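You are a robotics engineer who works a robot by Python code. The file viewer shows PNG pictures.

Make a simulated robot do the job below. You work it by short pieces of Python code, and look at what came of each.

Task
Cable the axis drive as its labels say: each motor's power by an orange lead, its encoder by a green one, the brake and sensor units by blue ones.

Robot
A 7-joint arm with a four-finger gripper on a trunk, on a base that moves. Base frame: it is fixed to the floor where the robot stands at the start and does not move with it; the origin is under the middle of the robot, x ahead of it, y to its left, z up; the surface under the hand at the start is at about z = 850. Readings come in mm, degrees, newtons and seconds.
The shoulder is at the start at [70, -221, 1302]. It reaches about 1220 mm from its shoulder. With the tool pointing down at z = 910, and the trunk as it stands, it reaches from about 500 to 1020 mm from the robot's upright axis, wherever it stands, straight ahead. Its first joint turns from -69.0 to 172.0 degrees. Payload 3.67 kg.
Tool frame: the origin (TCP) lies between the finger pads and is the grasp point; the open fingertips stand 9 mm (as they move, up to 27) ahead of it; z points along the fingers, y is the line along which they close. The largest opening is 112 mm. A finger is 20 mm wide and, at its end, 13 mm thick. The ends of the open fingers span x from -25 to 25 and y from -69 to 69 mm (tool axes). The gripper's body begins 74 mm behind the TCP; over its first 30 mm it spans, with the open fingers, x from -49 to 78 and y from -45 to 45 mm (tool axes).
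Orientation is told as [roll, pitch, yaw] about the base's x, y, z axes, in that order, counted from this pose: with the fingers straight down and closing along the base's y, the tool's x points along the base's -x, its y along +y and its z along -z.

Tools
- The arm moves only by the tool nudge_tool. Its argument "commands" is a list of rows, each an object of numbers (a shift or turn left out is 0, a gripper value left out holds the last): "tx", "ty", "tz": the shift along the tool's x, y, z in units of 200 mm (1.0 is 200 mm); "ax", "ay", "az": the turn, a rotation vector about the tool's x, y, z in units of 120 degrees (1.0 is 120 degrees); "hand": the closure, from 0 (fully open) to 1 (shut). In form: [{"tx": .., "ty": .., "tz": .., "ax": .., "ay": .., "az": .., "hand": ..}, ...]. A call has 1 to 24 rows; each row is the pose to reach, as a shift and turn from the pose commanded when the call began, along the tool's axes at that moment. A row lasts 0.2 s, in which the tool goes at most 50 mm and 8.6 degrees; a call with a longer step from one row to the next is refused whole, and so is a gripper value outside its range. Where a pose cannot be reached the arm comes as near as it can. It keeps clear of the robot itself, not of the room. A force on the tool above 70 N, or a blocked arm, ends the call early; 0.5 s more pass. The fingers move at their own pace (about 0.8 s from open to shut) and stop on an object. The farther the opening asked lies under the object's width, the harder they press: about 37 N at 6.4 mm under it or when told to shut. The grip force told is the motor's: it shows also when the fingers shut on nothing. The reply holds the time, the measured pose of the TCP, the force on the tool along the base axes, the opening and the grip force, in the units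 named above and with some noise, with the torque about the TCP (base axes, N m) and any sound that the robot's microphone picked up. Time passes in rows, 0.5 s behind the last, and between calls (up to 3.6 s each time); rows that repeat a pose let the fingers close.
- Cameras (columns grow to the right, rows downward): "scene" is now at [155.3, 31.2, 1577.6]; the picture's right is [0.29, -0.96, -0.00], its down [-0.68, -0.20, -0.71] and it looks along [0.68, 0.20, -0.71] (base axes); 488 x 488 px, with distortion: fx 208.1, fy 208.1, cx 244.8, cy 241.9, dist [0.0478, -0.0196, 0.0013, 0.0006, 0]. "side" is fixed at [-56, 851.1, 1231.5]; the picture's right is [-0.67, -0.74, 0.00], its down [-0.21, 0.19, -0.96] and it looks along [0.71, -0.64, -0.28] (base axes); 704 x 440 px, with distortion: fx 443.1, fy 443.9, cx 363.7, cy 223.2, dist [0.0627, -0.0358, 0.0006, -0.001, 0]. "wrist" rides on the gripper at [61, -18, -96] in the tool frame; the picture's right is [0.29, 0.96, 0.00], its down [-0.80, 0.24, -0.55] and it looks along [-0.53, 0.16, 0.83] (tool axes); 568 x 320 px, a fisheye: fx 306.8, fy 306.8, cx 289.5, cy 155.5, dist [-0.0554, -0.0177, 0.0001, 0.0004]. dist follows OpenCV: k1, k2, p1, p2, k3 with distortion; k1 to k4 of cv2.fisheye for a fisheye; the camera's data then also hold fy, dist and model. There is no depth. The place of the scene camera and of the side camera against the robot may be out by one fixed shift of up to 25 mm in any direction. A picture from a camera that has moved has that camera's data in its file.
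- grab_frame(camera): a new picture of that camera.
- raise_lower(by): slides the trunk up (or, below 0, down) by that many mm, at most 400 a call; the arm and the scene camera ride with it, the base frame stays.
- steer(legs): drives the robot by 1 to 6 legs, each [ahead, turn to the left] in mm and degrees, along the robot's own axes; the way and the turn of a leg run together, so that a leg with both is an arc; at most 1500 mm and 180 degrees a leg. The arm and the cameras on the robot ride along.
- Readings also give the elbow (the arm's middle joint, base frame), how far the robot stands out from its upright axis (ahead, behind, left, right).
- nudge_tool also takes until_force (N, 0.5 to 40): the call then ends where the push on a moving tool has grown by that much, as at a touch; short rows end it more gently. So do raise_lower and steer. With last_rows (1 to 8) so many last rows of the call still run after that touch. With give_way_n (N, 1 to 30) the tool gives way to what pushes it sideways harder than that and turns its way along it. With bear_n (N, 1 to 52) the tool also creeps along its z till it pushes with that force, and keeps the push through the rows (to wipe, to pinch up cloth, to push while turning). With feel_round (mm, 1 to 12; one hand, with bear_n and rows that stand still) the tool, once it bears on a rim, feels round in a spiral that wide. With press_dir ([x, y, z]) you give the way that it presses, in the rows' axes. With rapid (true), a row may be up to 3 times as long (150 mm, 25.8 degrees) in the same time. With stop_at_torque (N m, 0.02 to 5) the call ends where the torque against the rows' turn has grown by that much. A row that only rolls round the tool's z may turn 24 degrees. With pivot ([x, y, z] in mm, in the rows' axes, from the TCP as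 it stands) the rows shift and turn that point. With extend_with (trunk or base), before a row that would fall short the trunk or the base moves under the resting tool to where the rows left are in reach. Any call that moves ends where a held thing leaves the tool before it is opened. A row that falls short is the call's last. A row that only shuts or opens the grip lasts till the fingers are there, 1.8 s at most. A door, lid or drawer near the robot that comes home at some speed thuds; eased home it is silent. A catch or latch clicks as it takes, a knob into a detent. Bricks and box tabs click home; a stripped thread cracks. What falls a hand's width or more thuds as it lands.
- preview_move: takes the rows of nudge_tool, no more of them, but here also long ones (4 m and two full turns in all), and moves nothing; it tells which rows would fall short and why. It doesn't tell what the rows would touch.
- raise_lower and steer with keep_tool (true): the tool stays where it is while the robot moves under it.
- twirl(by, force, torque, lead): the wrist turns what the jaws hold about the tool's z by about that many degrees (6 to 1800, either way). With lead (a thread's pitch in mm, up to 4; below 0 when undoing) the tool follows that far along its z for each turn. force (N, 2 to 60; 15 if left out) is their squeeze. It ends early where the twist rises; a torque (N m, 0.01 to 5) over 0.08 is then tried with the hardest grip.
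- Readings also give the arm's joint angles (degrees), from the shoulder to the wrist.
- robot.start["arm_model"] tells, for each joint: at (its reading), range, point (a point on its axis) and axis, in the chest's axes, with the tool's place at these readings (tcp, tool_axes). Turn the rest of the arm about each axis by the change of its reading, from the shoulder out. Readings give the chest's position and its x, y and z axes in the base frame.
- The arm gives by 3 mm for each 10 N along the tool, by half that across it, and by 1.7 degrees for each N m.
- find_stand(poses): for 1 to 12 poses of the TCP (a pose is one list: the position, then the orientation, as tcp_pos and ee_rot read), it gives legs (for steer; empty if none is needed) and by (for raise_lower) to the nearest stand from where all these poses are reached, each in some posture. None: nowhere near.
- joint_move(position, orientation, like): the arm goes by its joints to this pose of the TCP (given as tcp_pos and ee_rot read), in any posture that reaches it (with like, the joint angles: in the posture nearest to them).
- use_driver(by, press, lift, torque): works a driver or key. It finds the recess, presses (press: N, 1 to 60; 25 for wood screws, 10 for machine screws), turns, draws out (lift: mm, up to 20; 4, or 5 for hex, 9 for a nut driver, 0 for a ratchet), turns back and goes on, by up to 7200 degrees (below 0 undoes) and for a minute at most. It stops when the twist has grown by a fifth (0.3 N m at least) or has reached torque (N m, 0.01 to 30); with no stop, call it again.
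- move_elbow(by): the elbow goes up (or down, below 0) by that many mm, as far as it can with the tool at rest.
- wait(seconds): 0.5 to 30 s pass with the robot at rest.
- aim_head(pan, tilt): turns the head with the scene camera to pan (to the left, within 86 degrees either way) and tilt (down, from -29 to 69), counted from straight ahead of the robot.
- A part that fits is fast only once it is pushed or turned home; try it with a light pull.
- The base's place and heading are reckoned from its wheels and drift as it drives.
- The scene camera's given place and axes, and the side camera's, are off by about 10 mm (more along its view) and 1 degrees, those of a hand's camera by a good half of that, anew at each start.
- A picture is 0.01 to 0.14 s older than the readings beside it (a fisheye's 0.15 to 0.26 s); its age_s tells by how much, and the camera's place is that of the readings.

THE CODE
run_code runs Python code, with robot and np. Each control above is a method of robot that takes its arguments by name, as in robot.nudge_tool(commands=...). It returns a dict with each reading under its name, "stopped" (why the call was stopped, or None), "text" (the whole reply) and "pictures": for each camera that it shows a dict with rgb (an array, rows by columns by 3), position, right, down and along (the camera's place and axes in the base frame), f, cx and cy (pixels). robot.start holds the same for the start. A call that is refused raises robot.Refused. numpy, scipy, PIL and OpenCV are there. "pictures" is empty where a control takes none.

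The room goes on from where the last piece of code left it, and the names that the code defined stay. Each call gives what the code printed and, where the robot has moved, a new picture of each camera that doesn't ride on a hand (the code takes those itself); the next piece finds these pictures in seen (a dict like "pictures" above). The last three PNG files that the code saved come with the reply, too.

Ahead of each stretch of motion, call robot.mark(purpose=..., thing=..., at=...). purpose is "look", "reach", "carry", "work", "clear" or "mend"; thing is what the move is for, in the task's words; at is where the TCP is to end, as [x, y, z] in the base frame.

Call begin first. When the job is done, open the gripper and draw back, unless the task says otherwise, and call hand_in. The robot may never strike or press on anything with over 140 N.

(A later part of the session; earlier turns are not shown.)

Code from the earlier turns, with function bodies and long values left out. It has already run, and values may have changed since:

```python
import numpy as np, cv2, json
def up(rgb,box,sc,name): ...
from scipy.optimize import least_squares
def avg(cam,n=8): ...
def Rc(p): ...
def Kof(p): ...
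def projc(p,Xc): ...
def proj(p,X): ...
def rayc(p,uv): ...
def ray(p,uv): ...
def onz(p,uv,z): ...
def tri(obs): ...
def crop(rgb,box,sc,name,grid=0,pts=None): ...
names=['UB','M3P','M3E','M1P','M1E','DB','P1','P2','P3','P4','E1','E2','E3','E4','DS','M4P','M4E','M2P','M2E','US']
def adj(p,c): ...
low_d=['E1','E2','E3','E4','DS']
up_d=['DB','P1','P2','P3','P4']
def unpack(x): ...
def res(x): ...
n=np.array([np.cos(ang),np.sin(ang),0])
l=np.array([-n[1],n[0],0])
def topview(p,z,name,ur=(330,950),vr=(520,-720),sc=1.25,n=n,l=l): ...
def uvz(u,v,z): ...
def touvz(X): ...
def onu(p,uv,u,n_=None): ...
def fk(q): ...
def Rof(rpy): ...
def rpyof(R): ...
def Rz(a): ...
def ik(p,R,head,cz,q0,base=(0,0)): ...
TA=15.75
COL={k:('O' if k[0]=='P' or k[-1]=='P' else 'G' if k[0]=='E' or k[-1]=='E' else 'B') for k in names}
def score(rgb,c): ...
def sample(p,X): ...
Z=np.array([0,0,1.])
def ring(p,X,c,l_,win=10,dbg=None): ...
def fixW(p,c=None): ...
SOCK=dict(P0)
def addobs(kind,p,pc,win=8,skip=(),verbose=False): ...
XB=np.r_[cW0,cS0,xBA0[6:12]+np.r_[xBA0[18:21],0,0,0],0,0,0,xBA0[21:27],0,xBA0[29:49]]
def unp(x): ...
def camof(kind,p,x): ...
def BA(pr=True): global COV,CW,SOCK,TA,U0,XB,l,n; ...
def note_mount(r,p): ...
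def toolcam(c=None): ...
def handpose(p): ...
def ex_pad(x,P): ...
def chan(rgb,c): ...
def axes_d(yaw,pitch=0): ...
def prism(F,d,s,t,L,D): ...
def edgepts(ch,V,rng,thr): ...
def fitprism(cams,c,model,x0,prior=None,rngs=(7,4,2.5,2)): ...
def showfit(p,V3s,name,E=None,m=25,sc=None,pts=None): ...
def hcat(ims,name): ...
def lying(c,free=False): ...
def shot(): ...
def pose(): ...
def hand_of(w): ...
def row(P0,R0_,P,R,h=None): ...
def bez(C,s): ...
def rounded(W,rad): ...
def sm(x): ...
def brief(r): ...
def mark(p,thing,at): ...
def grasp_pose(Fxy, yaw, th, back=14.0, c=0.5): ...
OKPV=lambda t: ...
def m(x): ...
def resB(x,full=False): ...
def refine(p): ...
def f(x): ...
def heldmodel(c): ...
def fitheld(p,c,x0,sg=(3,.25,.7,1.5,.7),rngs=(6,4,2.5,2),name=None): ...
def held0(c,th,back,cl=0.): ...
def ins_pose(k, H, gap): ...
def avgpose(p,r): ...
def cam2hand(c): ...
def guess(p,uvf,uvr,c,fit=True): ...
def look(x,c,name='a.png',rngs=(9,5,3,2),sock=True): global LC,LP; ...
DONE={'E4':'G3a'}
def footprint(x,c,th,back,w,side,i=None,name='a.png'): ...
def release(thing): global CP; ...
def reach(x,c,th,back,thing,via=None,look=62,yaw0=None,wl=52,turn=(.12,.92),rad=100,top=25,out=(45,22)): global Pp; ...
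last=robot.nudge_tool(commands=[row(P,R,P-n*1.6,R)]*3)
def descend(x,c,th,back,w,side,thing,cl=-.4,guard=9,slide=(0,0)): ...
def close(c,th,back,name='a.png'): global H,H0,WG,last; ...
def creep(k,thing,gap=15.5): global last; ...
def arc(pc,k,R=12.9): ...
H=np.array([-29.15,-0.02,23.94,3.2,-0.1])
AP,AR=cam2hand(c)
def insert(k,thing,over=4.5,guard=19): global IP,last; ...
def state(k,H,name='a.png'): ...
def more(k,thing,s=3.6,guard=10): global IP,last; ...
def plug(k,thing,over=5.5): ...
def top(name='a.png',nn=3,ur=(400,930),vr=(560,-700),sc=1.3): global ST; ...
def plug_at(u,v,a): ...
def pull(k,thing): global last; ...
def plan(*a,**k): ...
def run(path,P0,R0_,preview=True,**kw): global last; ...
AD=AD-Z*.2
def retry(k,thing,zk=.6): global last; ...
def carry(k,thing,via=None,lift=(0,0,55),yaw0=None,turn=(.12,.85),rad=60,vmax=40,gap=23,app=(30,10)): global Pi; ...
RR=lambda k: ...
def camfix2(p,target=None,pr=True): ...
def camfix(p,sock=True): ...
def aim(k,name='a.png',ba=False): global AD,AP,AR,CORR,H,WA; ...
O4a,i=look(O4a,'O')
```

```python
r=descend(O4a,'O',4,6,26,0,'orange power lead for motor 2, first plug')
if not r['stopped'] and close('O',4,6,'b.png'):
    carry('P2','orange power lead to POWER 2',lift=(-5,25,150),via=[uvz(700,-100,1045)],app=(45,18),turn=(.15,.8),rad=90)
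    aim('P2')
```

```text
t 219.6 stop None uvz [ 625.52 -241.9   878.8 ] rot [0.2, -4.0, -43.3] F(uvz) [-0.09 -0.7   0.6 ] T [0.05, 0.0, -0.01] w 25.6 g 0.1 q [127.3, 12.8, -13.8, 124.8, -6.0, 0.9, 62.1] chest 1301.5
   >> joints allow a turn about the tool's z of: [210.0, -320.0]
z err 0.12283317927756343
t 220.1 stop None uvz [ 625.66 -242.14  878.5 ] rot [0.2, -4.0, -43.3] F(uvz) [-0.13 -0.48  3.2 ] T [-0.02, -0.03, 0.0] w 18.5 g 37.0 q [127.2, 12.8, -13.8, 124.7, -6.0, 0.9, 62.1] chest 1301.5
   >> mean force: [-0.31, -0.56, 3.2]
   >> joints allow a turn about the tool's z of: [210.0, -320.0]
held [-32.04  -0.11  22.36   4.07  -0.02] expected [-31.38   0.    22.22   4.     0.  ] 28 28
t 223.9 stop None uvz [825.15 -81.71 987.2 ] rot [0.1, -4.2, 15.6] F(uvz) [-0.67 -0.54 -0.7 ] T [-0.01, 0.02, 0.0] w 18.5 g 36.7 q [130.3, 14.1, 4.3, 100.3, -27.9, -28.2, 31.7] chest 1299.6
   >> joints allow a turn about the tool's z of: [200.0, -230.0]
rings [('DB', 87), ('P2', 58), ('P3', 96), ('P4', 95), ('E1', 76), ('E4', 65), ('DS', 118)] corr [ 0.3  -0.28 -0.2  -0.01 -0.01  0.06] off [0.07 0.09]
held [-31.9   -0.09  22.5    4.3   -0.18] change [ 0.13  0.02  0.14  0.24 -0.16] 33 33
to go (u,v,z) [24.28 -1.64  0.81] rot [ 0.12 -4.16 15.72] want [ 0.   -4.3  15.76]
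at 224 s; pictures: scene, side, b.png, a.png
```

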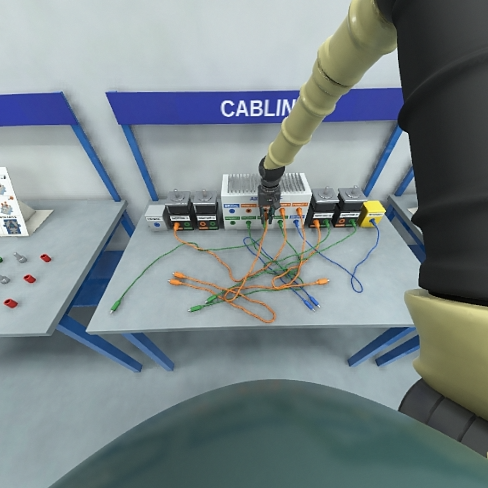

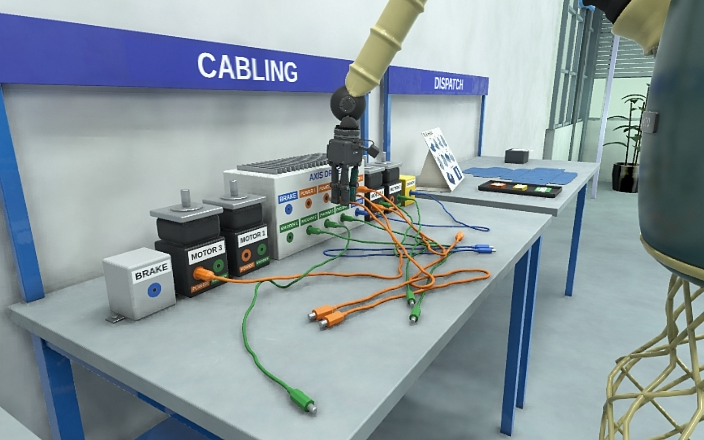

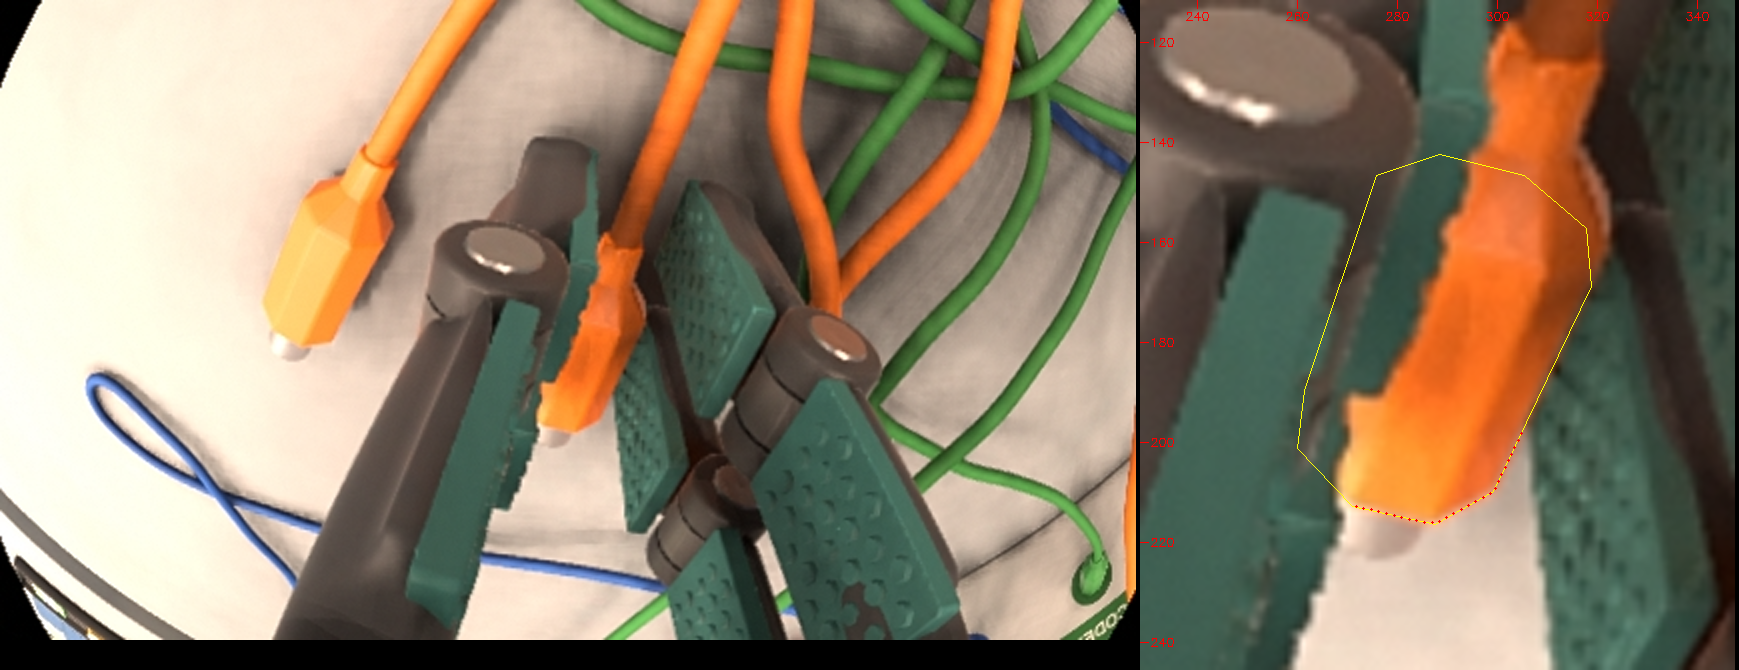

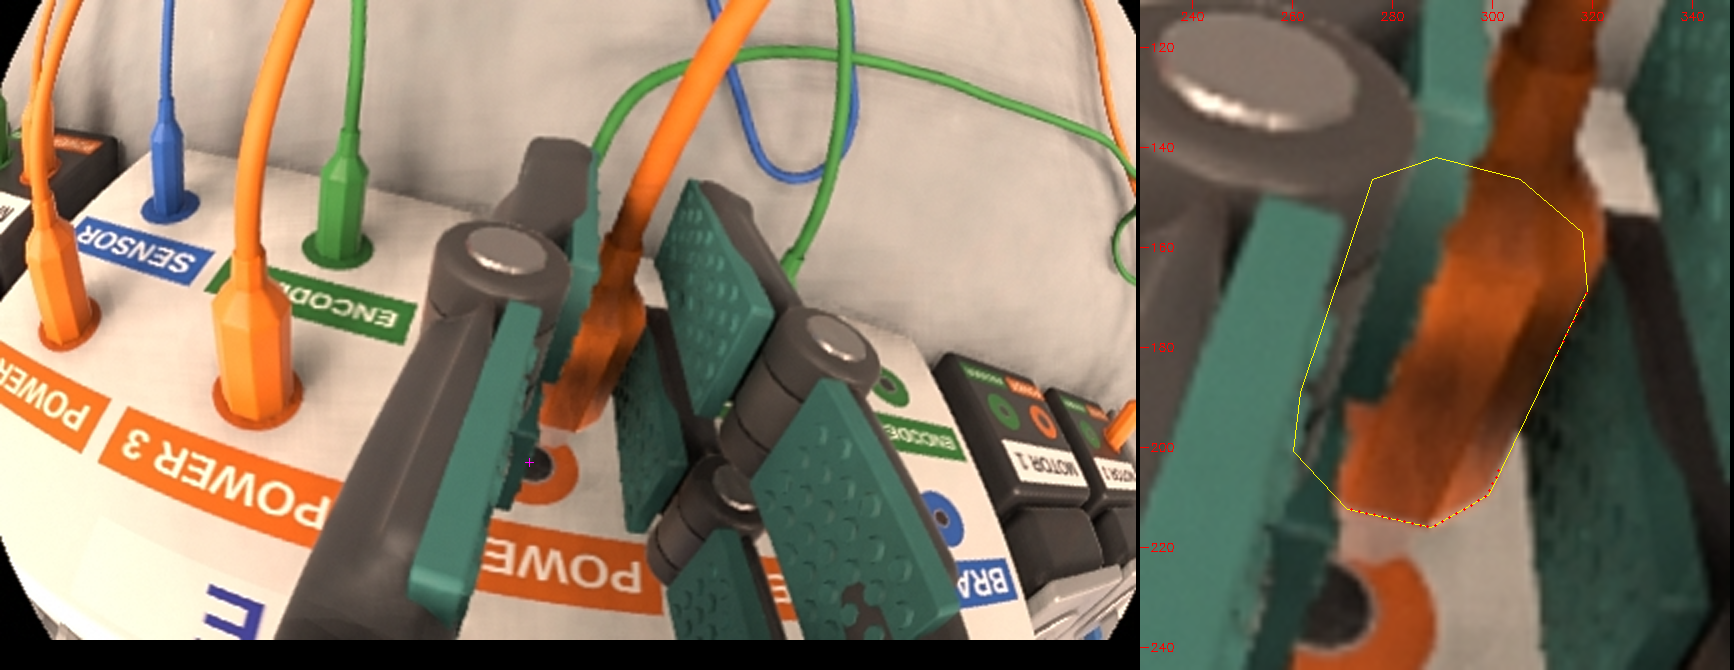

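```python
if plug('P2','orange plug into POWER 2'): DONE['P2']='O4a'
top('b.png')
crop(avg('side',3)['rgb'],(290,215,510,340),7,'c.png',10)
```

```text
t 227.0 stop None uvz [850.07 -84.29 987.6 ] rot [0.0, -3.5, 15.7] F(uvz) [-18.05  -0.68  -1.2 ] T [-0.11, 0.2, -0.01] w 18.5 g 37.0 q [128.5, 15.0, 5.3, 95.9, -27.2, -31.6, 29.8] chest 1299.7
   >> joints allow a turn about the tool's z of: [210.0, -230.0]
   >> heard: snap
rings [('DB', 144), ('P3', 99), ('P4', 90), ('E4', 63), ('DS', 117)] corr [-0.25  0.67  0.39  0.04 -0.05  0.07] off [0. 0.]
held [-31.94  -0.09  22.5    4.28  -0.13] 30 28 front-socket [-0.45 -0.01  0.49] rot [ 0.   -3.55 15.76] chest [-1.3, -0.6, 1299.7]
t 227.9 stop None uvz [849.13 -82.47 987.2 ] rot [0.1, -4.4, 15.8] F(uvz) [ 7.62  0.89 -3.7 ] T [0.06, -0.05, 0.0] w 18.5 g 36.5 q [129.0, 14.7, 4.8, 97.0, -27.4, -29.9, 30.2] chest 1298.5
   >> mean force: [7.27, 2.69, -2.44]
   >> joints allow a turn about the tool's z of: [210.0, -230.0]
mean force uvz [ 7.73  0.64 -2.44]
rings [('DB', 144), ('P3', 95), ('P4', 77), ('DS', 117)] corr [ 0.12  0.18  0.64  0.03 -0.01  0.02] off [0. 0.]
held [-31.99  -0.07  22.47   4.04  -0.06] 28 26 front-socket [-0.56 -0.07  0.42] rot [ 0.16 -4.41 15.79] chest [2.4, -1.3, 1298.5]
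HOME
at 228 s; pictures: scene, side, a.png, b.png, c.png
```

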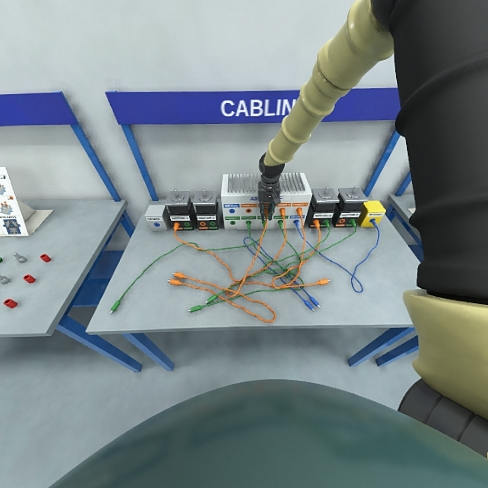

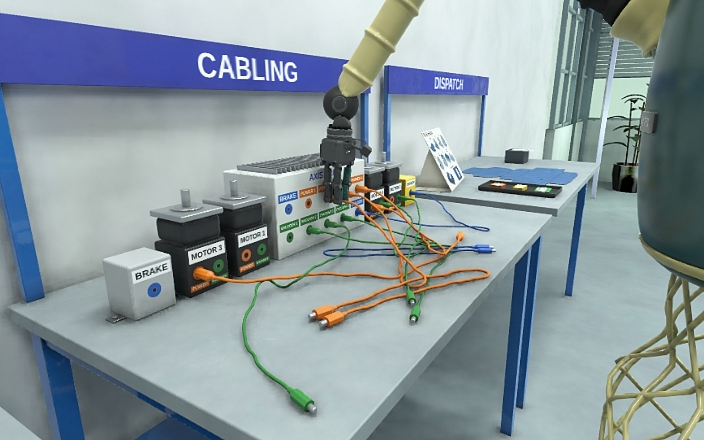

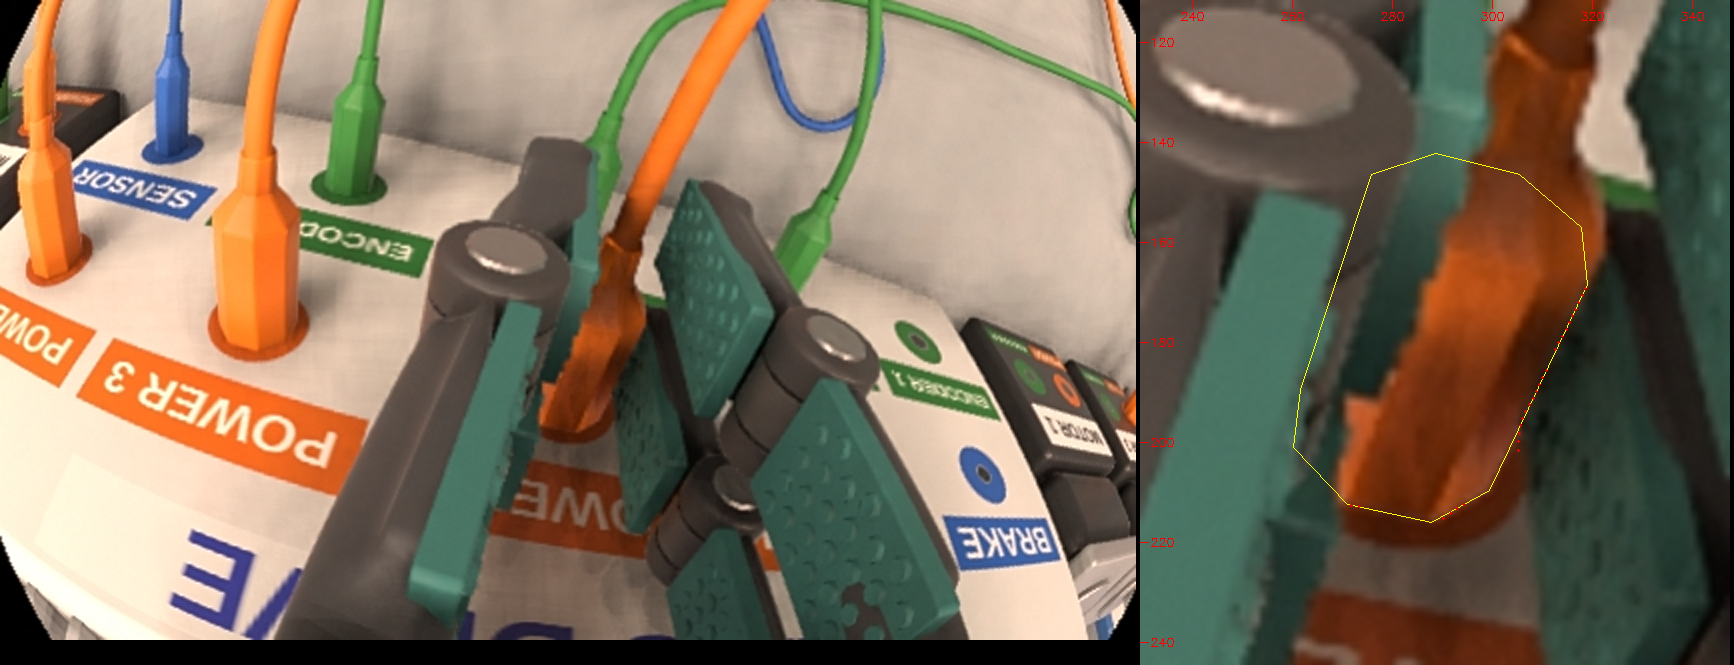

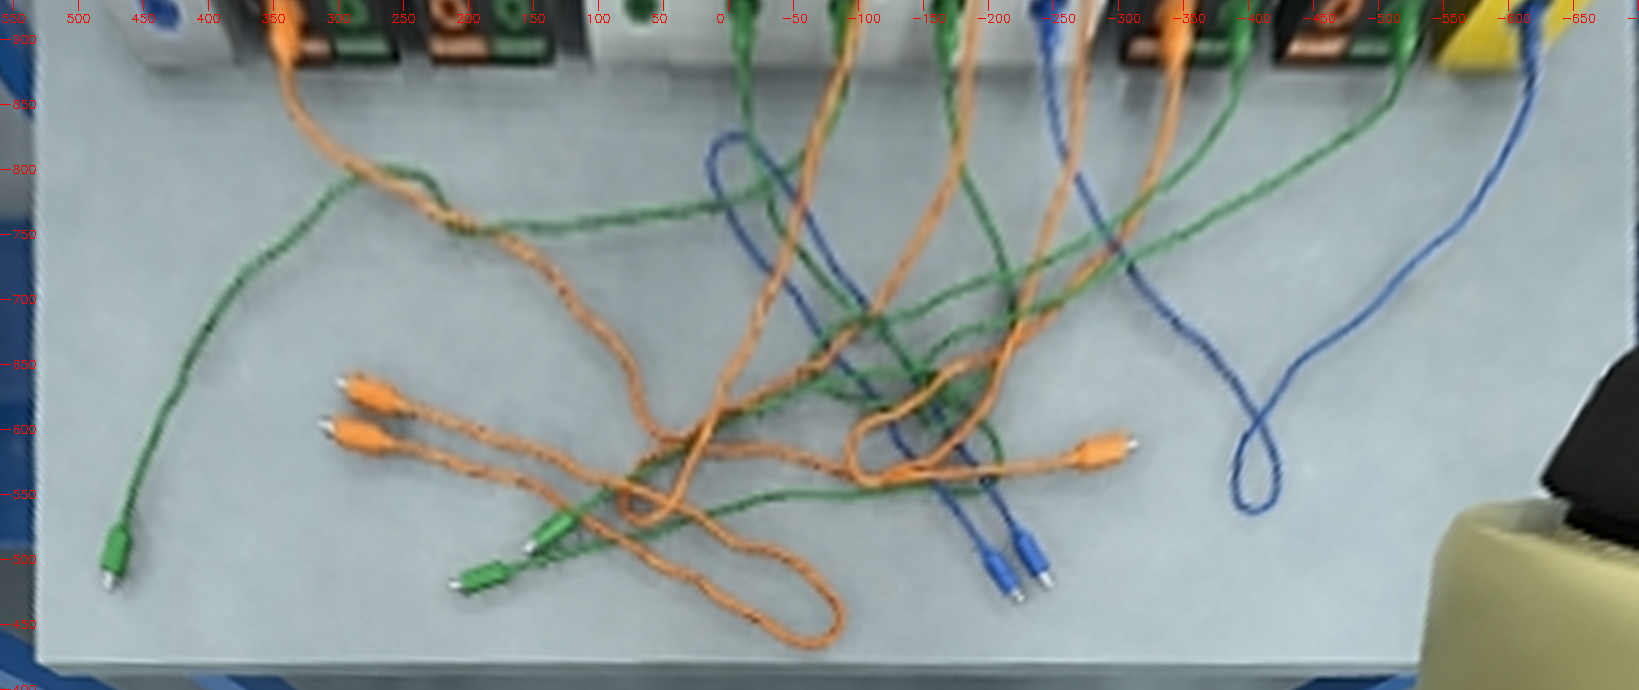

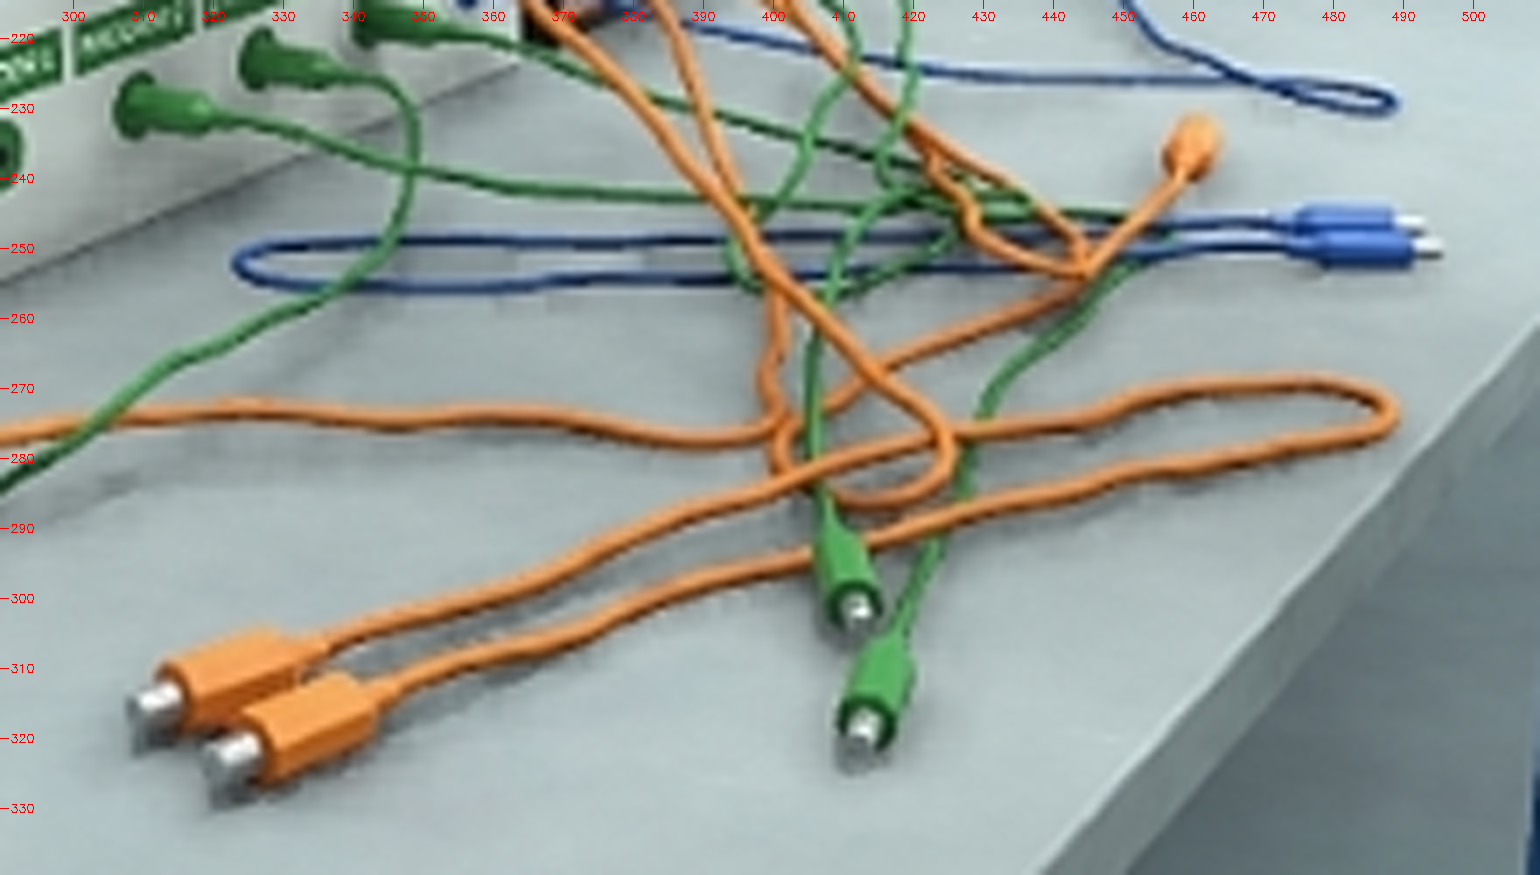

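```python
Dc=adj(avg('side',3),XB[12:18])
O2a=guess(Dc,(314,314.5),(329,309),'O');O2b=guess(Dc,(325.5,322),(340,315.5),'O')
O2a[2]=72+TA
release('orange plug in POWER 2')
reach(O2a,'O',4,6,'orange power lead for motor 1, first plug',out=(70,20),top=40,turn=(.12,.95))
O2a,i=look(O2a,'O');footprint(O2a,'O',4,6,25,-1.5)
```

```text
guess [629.49 287.41] 68.3753213316544 25 20
guess [597.21 298.48] 77.2037700657221 23 15
t 230.4 stop None uvz [ 839.23  -85.21 1015.6 ] rot [0.1, -4.4, 15.8] F(uvz) [-0.93  0.78 -0.3 ] T [0.05, 0.0, -0.03] w 29.4 g 0.0 q [132.1, 14.7, 4.5, 99.0, -26.9, -31.1, 30.0] chest 1300.5
   >> joints allow a turn about the tool's z of: [200.0, -230.0]
t 234.4 stop None uvz [619.1  255.07 938.6 ] rot [0.1, -3.6, 87.6] F(uvz) [-0.69  0.5  -0.3 ] T [0.01, 0.06, 0.0] w 51.8 g 0.1 q [124.2, -5.6, 29.0, 104.7, -45.7, -26.2, 6.7] chest 1301.0
   >> joints allow a turn about the tool's z of: [100.0, -200.0]
rings [('UB', 144), ('M3P', 87), ('M3E', 75)] corr [-0.3  -0.05  0.46 -0.03 -0.03  0.05] off [0. 0.]
plug [630.61 287.91] 71.0 moved [ 0.95  0.79 -0.96] 100 93
at 234 s; pictures: scene, side, a.png
```

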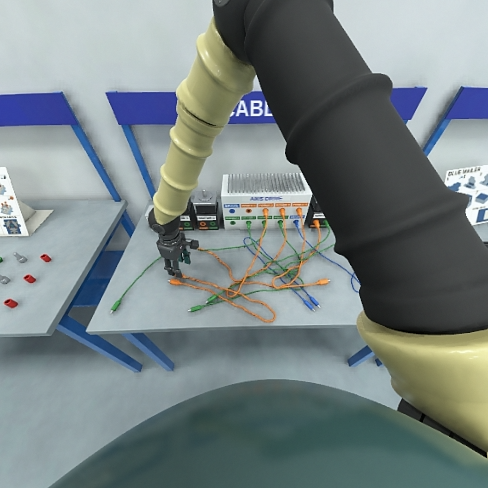

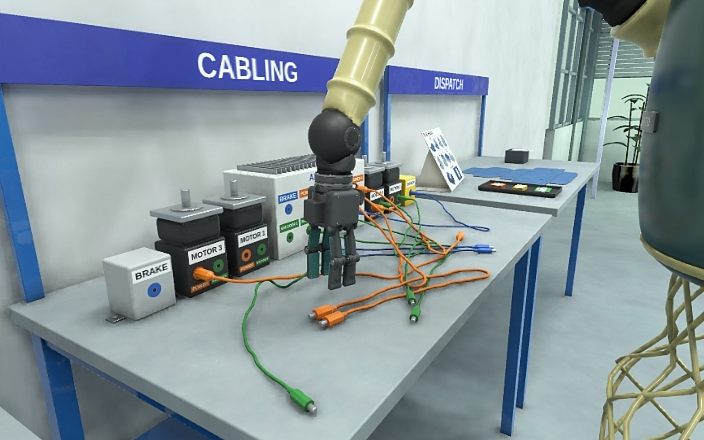

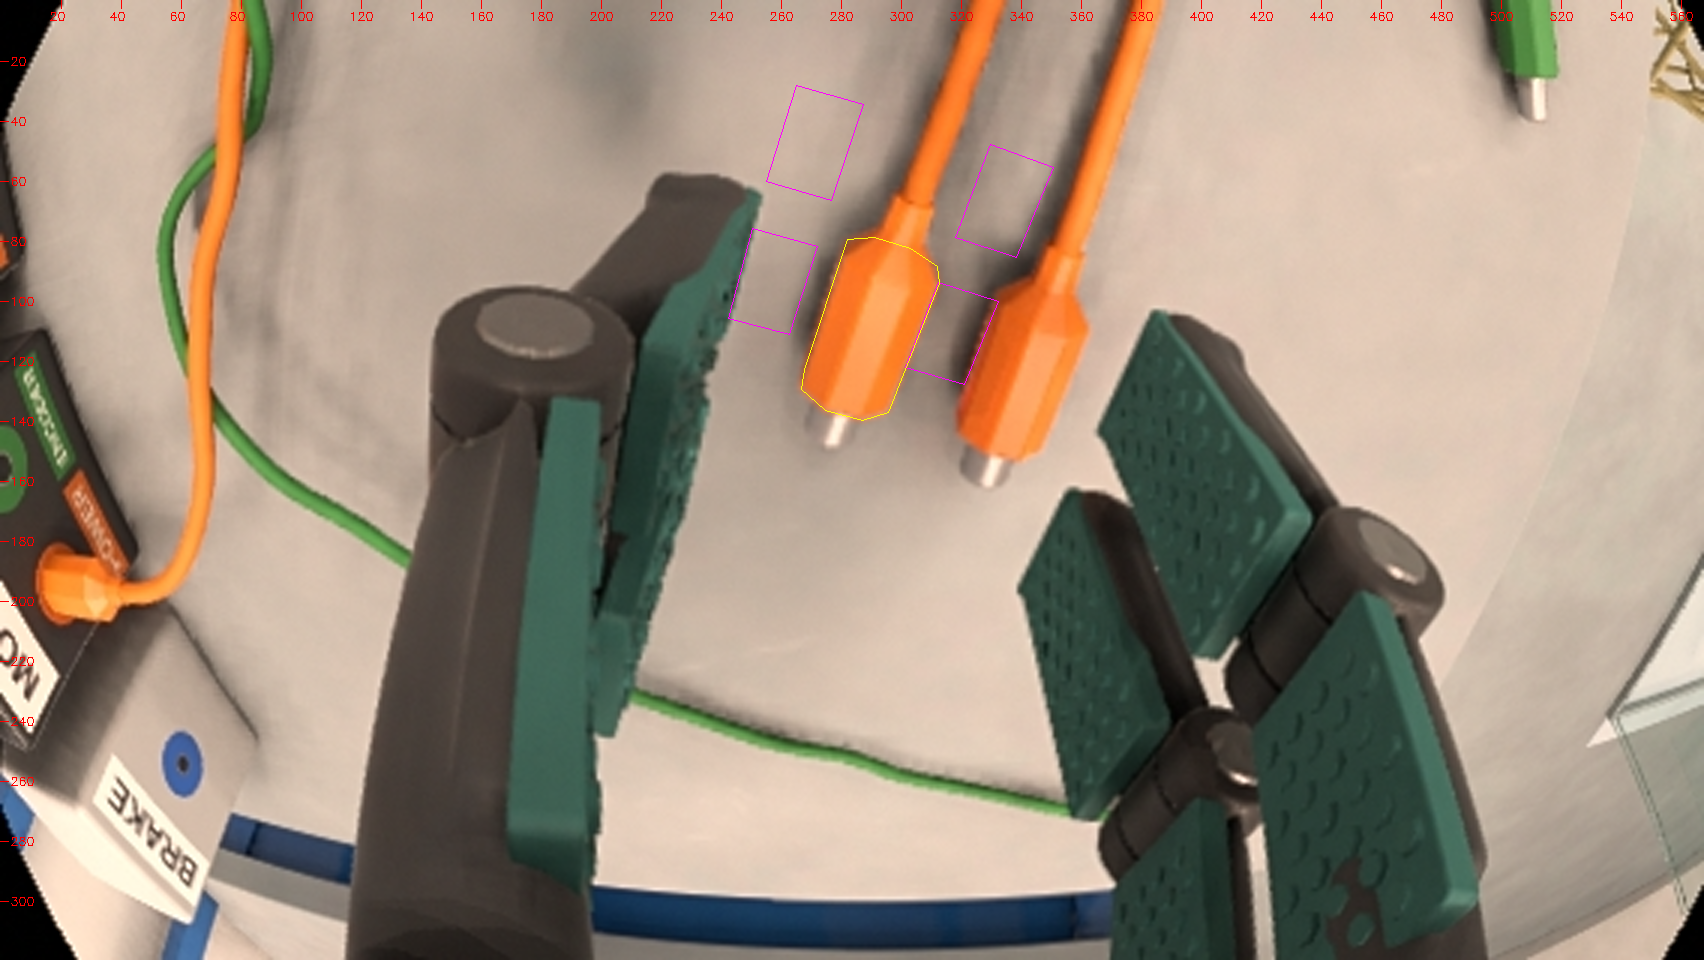

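```python
O2b=guess(LC,(332,147),(349,102),'O')
r=descend(O2a,'O',4,6,25,-2.1,'orange power lead for motor 1, first plug')
if not r['stopped'] and close('O',4,6,'b.png'):
    carry('P1','orange power lead to POWER 1',lift=(12,-15,100),via=[uvz(725,40,1005)],app=(40,8),turn=(.12,.82),rad=90)
    aim('P1')
```

```text
guess [598.71 298.64] 75.83065645860783 96 91
t 237.3 stop None uvz [623.6  256.72 879.7 ] rot [0.1, -4.1, 86.2] F(uvz) [-1.02  0.8   0.1 ] T [0.01, 0.0, -0.01] w 25.3 g 0.1 q [119.5, -8.9, 25.3, 102.1, -46.2, -21.3, 8.6] chest 1301.0
   >> joints allow a turn about the tool's z of: [110.0, -200.0]
z err 1.0228331792776544
t 237.8 stop None uvz [623.38 256.68 879.3 ] rot [0.1, -4.1, 86.2] F(uvz) [-0.67 -0.54 -0.2 ] T [-0.05, -0.01, -0.02] w 18.2 g 36.8 q [119.5, -9.0, 25.2, 102.1, -46.2, -21.3, 8.7] chest 1301.0
   >> mean force: [0.23, -0.11, -0.16]
   >> joints allow a turn about the tool's z of: [110.0, -200.0]
held [-30.72  -0.17  22.52   4.27  -0.11] expected [-31.38   0.    22.22   4.     0.  ] 49 49
t 242.0 stop None uvz [828.25  -6.16 988.2 ] rot [0.0, -4.2, 16.0] F(uvz) [0.31 0.74 0.1 ] T [0.01, -0.01, -0.01] w 18.2 g 36.9 q [128.6, 8.2, 7.3, 97.3, -24.1, -29.7, 34.0] chest 1299.6
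   >> joints allow a turn about the tool's z of: [190.0, -240.0]
rings [('M1E', 138), ('P1', 55), ('P2', 101), ('E4', 61), ('DS', 62)] corr [ 0.4  -0.84 -0.4  -0.   -0.01 -0.06] off [0.06 0.03]
held [-30.64  -0.09  22.49   4.04  -0.01] change [ 0.08  0.08 -0.03 -0.23  0.1 ] 34 34
to go (u,v,z) [22.52 -0.91 -0.46] rot [ 0.02 -4.16 15.97] want [ 0.   -4.04 15.58]
at 242 s; pictures: scene, side, b.png, a.png
```

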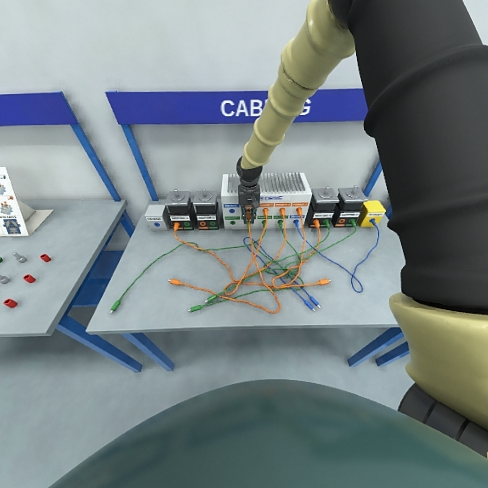

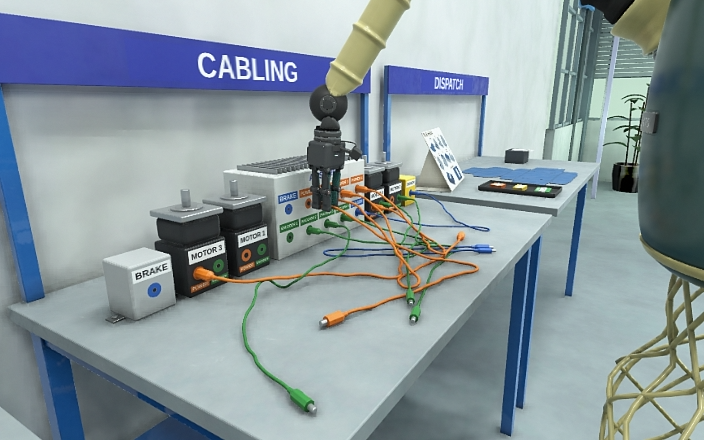

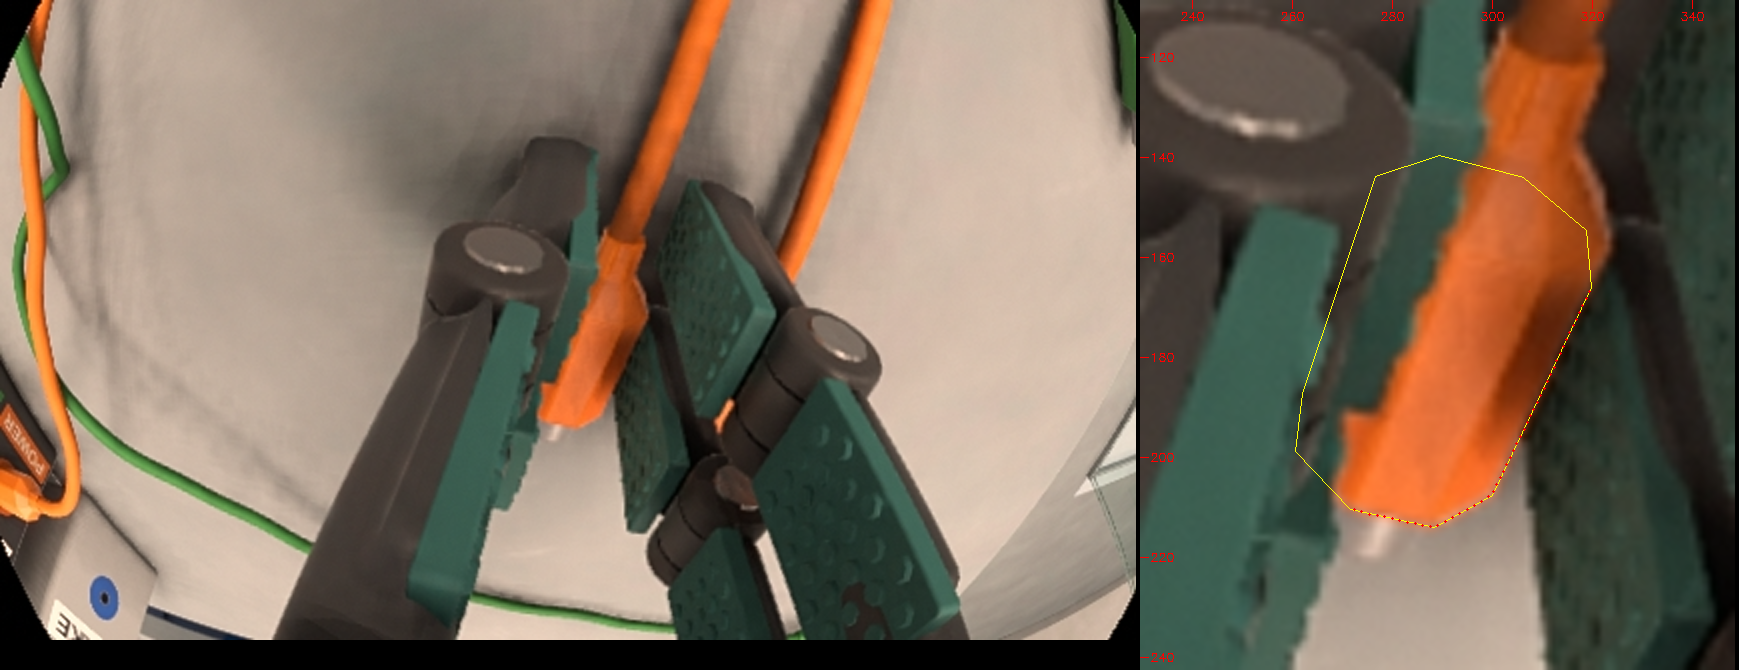

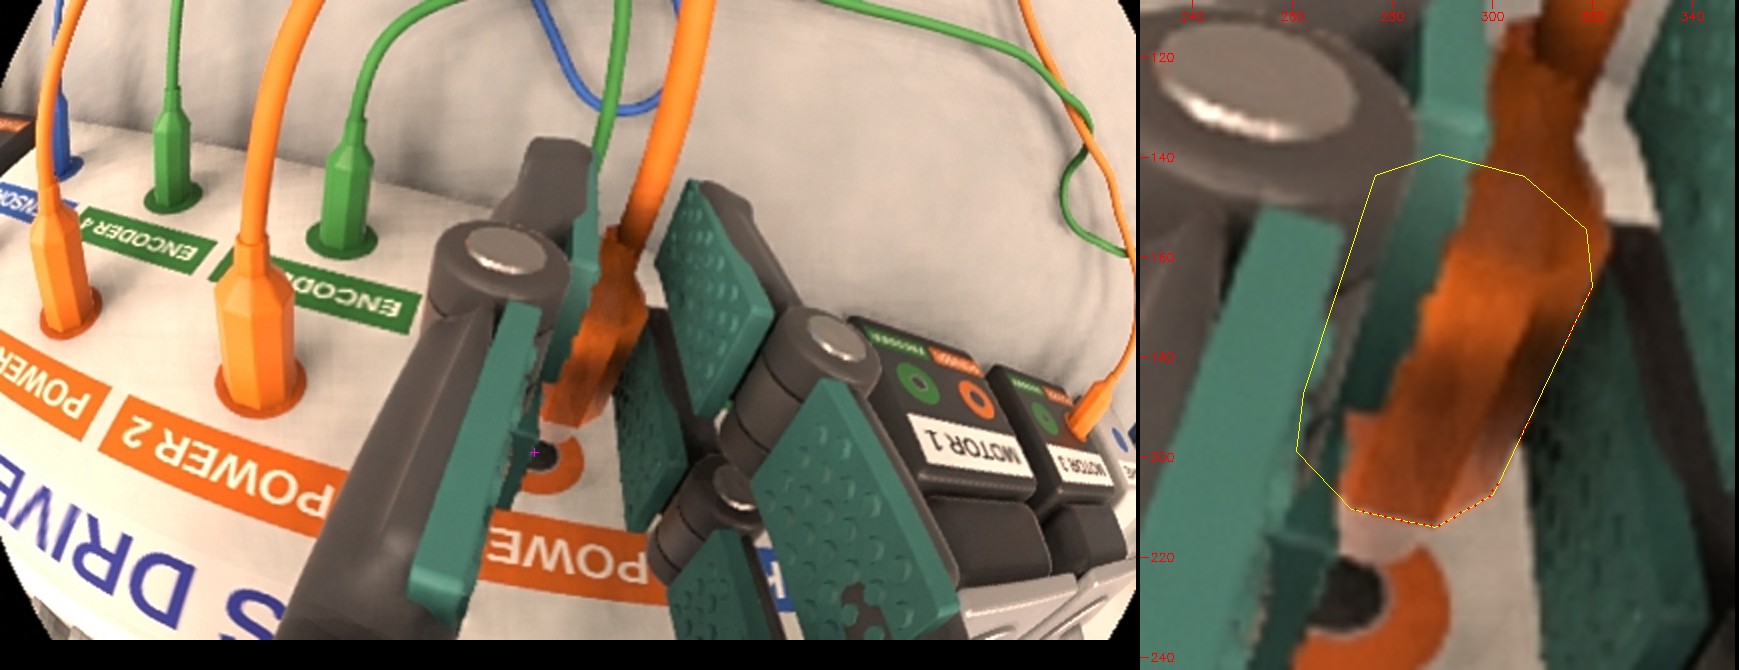

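```python
def pull(k,thing):
    global last
    P,R,F=IP;f=max(0,-(np.array(last['contact_force'])@n));s=.43*f+1.6
    mark('work',thing+', light pull',P-n*1)
    last=robot.nudge_tool(commands=[row(P,R,P-n*a,R) for a in (s*.5,s,s,s)]);brief(last)
    print('mean force uvz',touvz(np.array(last['mean force']))[0])
    p,c,P2,R2,H2,F2=state(k,H)
    return (F2-SOCK[k])@n>-1.8
if plug('P1','orange plug into POWER 1'): DONE['P1']='O2a'
top('b.png')
crop(avg('side',3)['rgb'],(290,215,510,340),7,'c.png',10)
```

```text
t 244.8 stop None uvz [849.97  -8.69 987.5 ] rot [-0.1, -3.4, 15.8] F(uvz) [-17.21  -2.16  -0.1 ] T [-0.1, 0.29, -0.1] w 18.2 g 36.7 q [126.7, 9.5, 8.2, 93.3, -24.6, -32.9, 33.0] chest 1300.1
   >> joints allow a turn about the tool's z of: [190.0, -230.0]
   >> heard: snap
rings [('M1E', 113), ('P2', 101), ('P3', 84), ('DS', 53)] corr [ 0.92 -0.    0.46  0.03 -0.07  0.09] off [0. 0.]
held [-30.52  -0.03  22.35   3.85   0.15] 27 24 front-socket [-0.93 -0.    0.9 ] rot [-0.07 -3.47 15.87] chest [-1.9, -1.5, 1300.1]
t 245.7 stop None uvz [849.94  -9.51 986.7 ] rot [0.0, -4.3, 15.8] F(uvz) [ 5.66 -0.54 -1.6 ] T [0.02, -0.07, -0.05] w 18.2 g 36.6 q [127.2, 9.1, 7.8, 94.2, -24.7, -31.4, 33.5] chest 1300.6
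   >> mean force: [5.96, 0.3, -1.72]
   >> joints allow a turn about the tool's z of: [190.0, -230.0]
mean force uvz [ 5.82 -1.31 -1.72]
rings [('M1E', 121), ('P2', 98), ('E3', 45), ('DS', 56)] corr [ 0.26  0.07  1.22  0.04 -0.02  0.  ] off [0. 0.]
held [-30.46  -0.03  22.35   3.89   0.1 ] 23 22 front-socket [-0.92 -0.1   0.65] rot [ 0.01 -4.33 15.83] chest [1.9, 0.1, 1300.6]
HOME
at 246 s; pictures: scene, side, a.png, b.png, c.png
```

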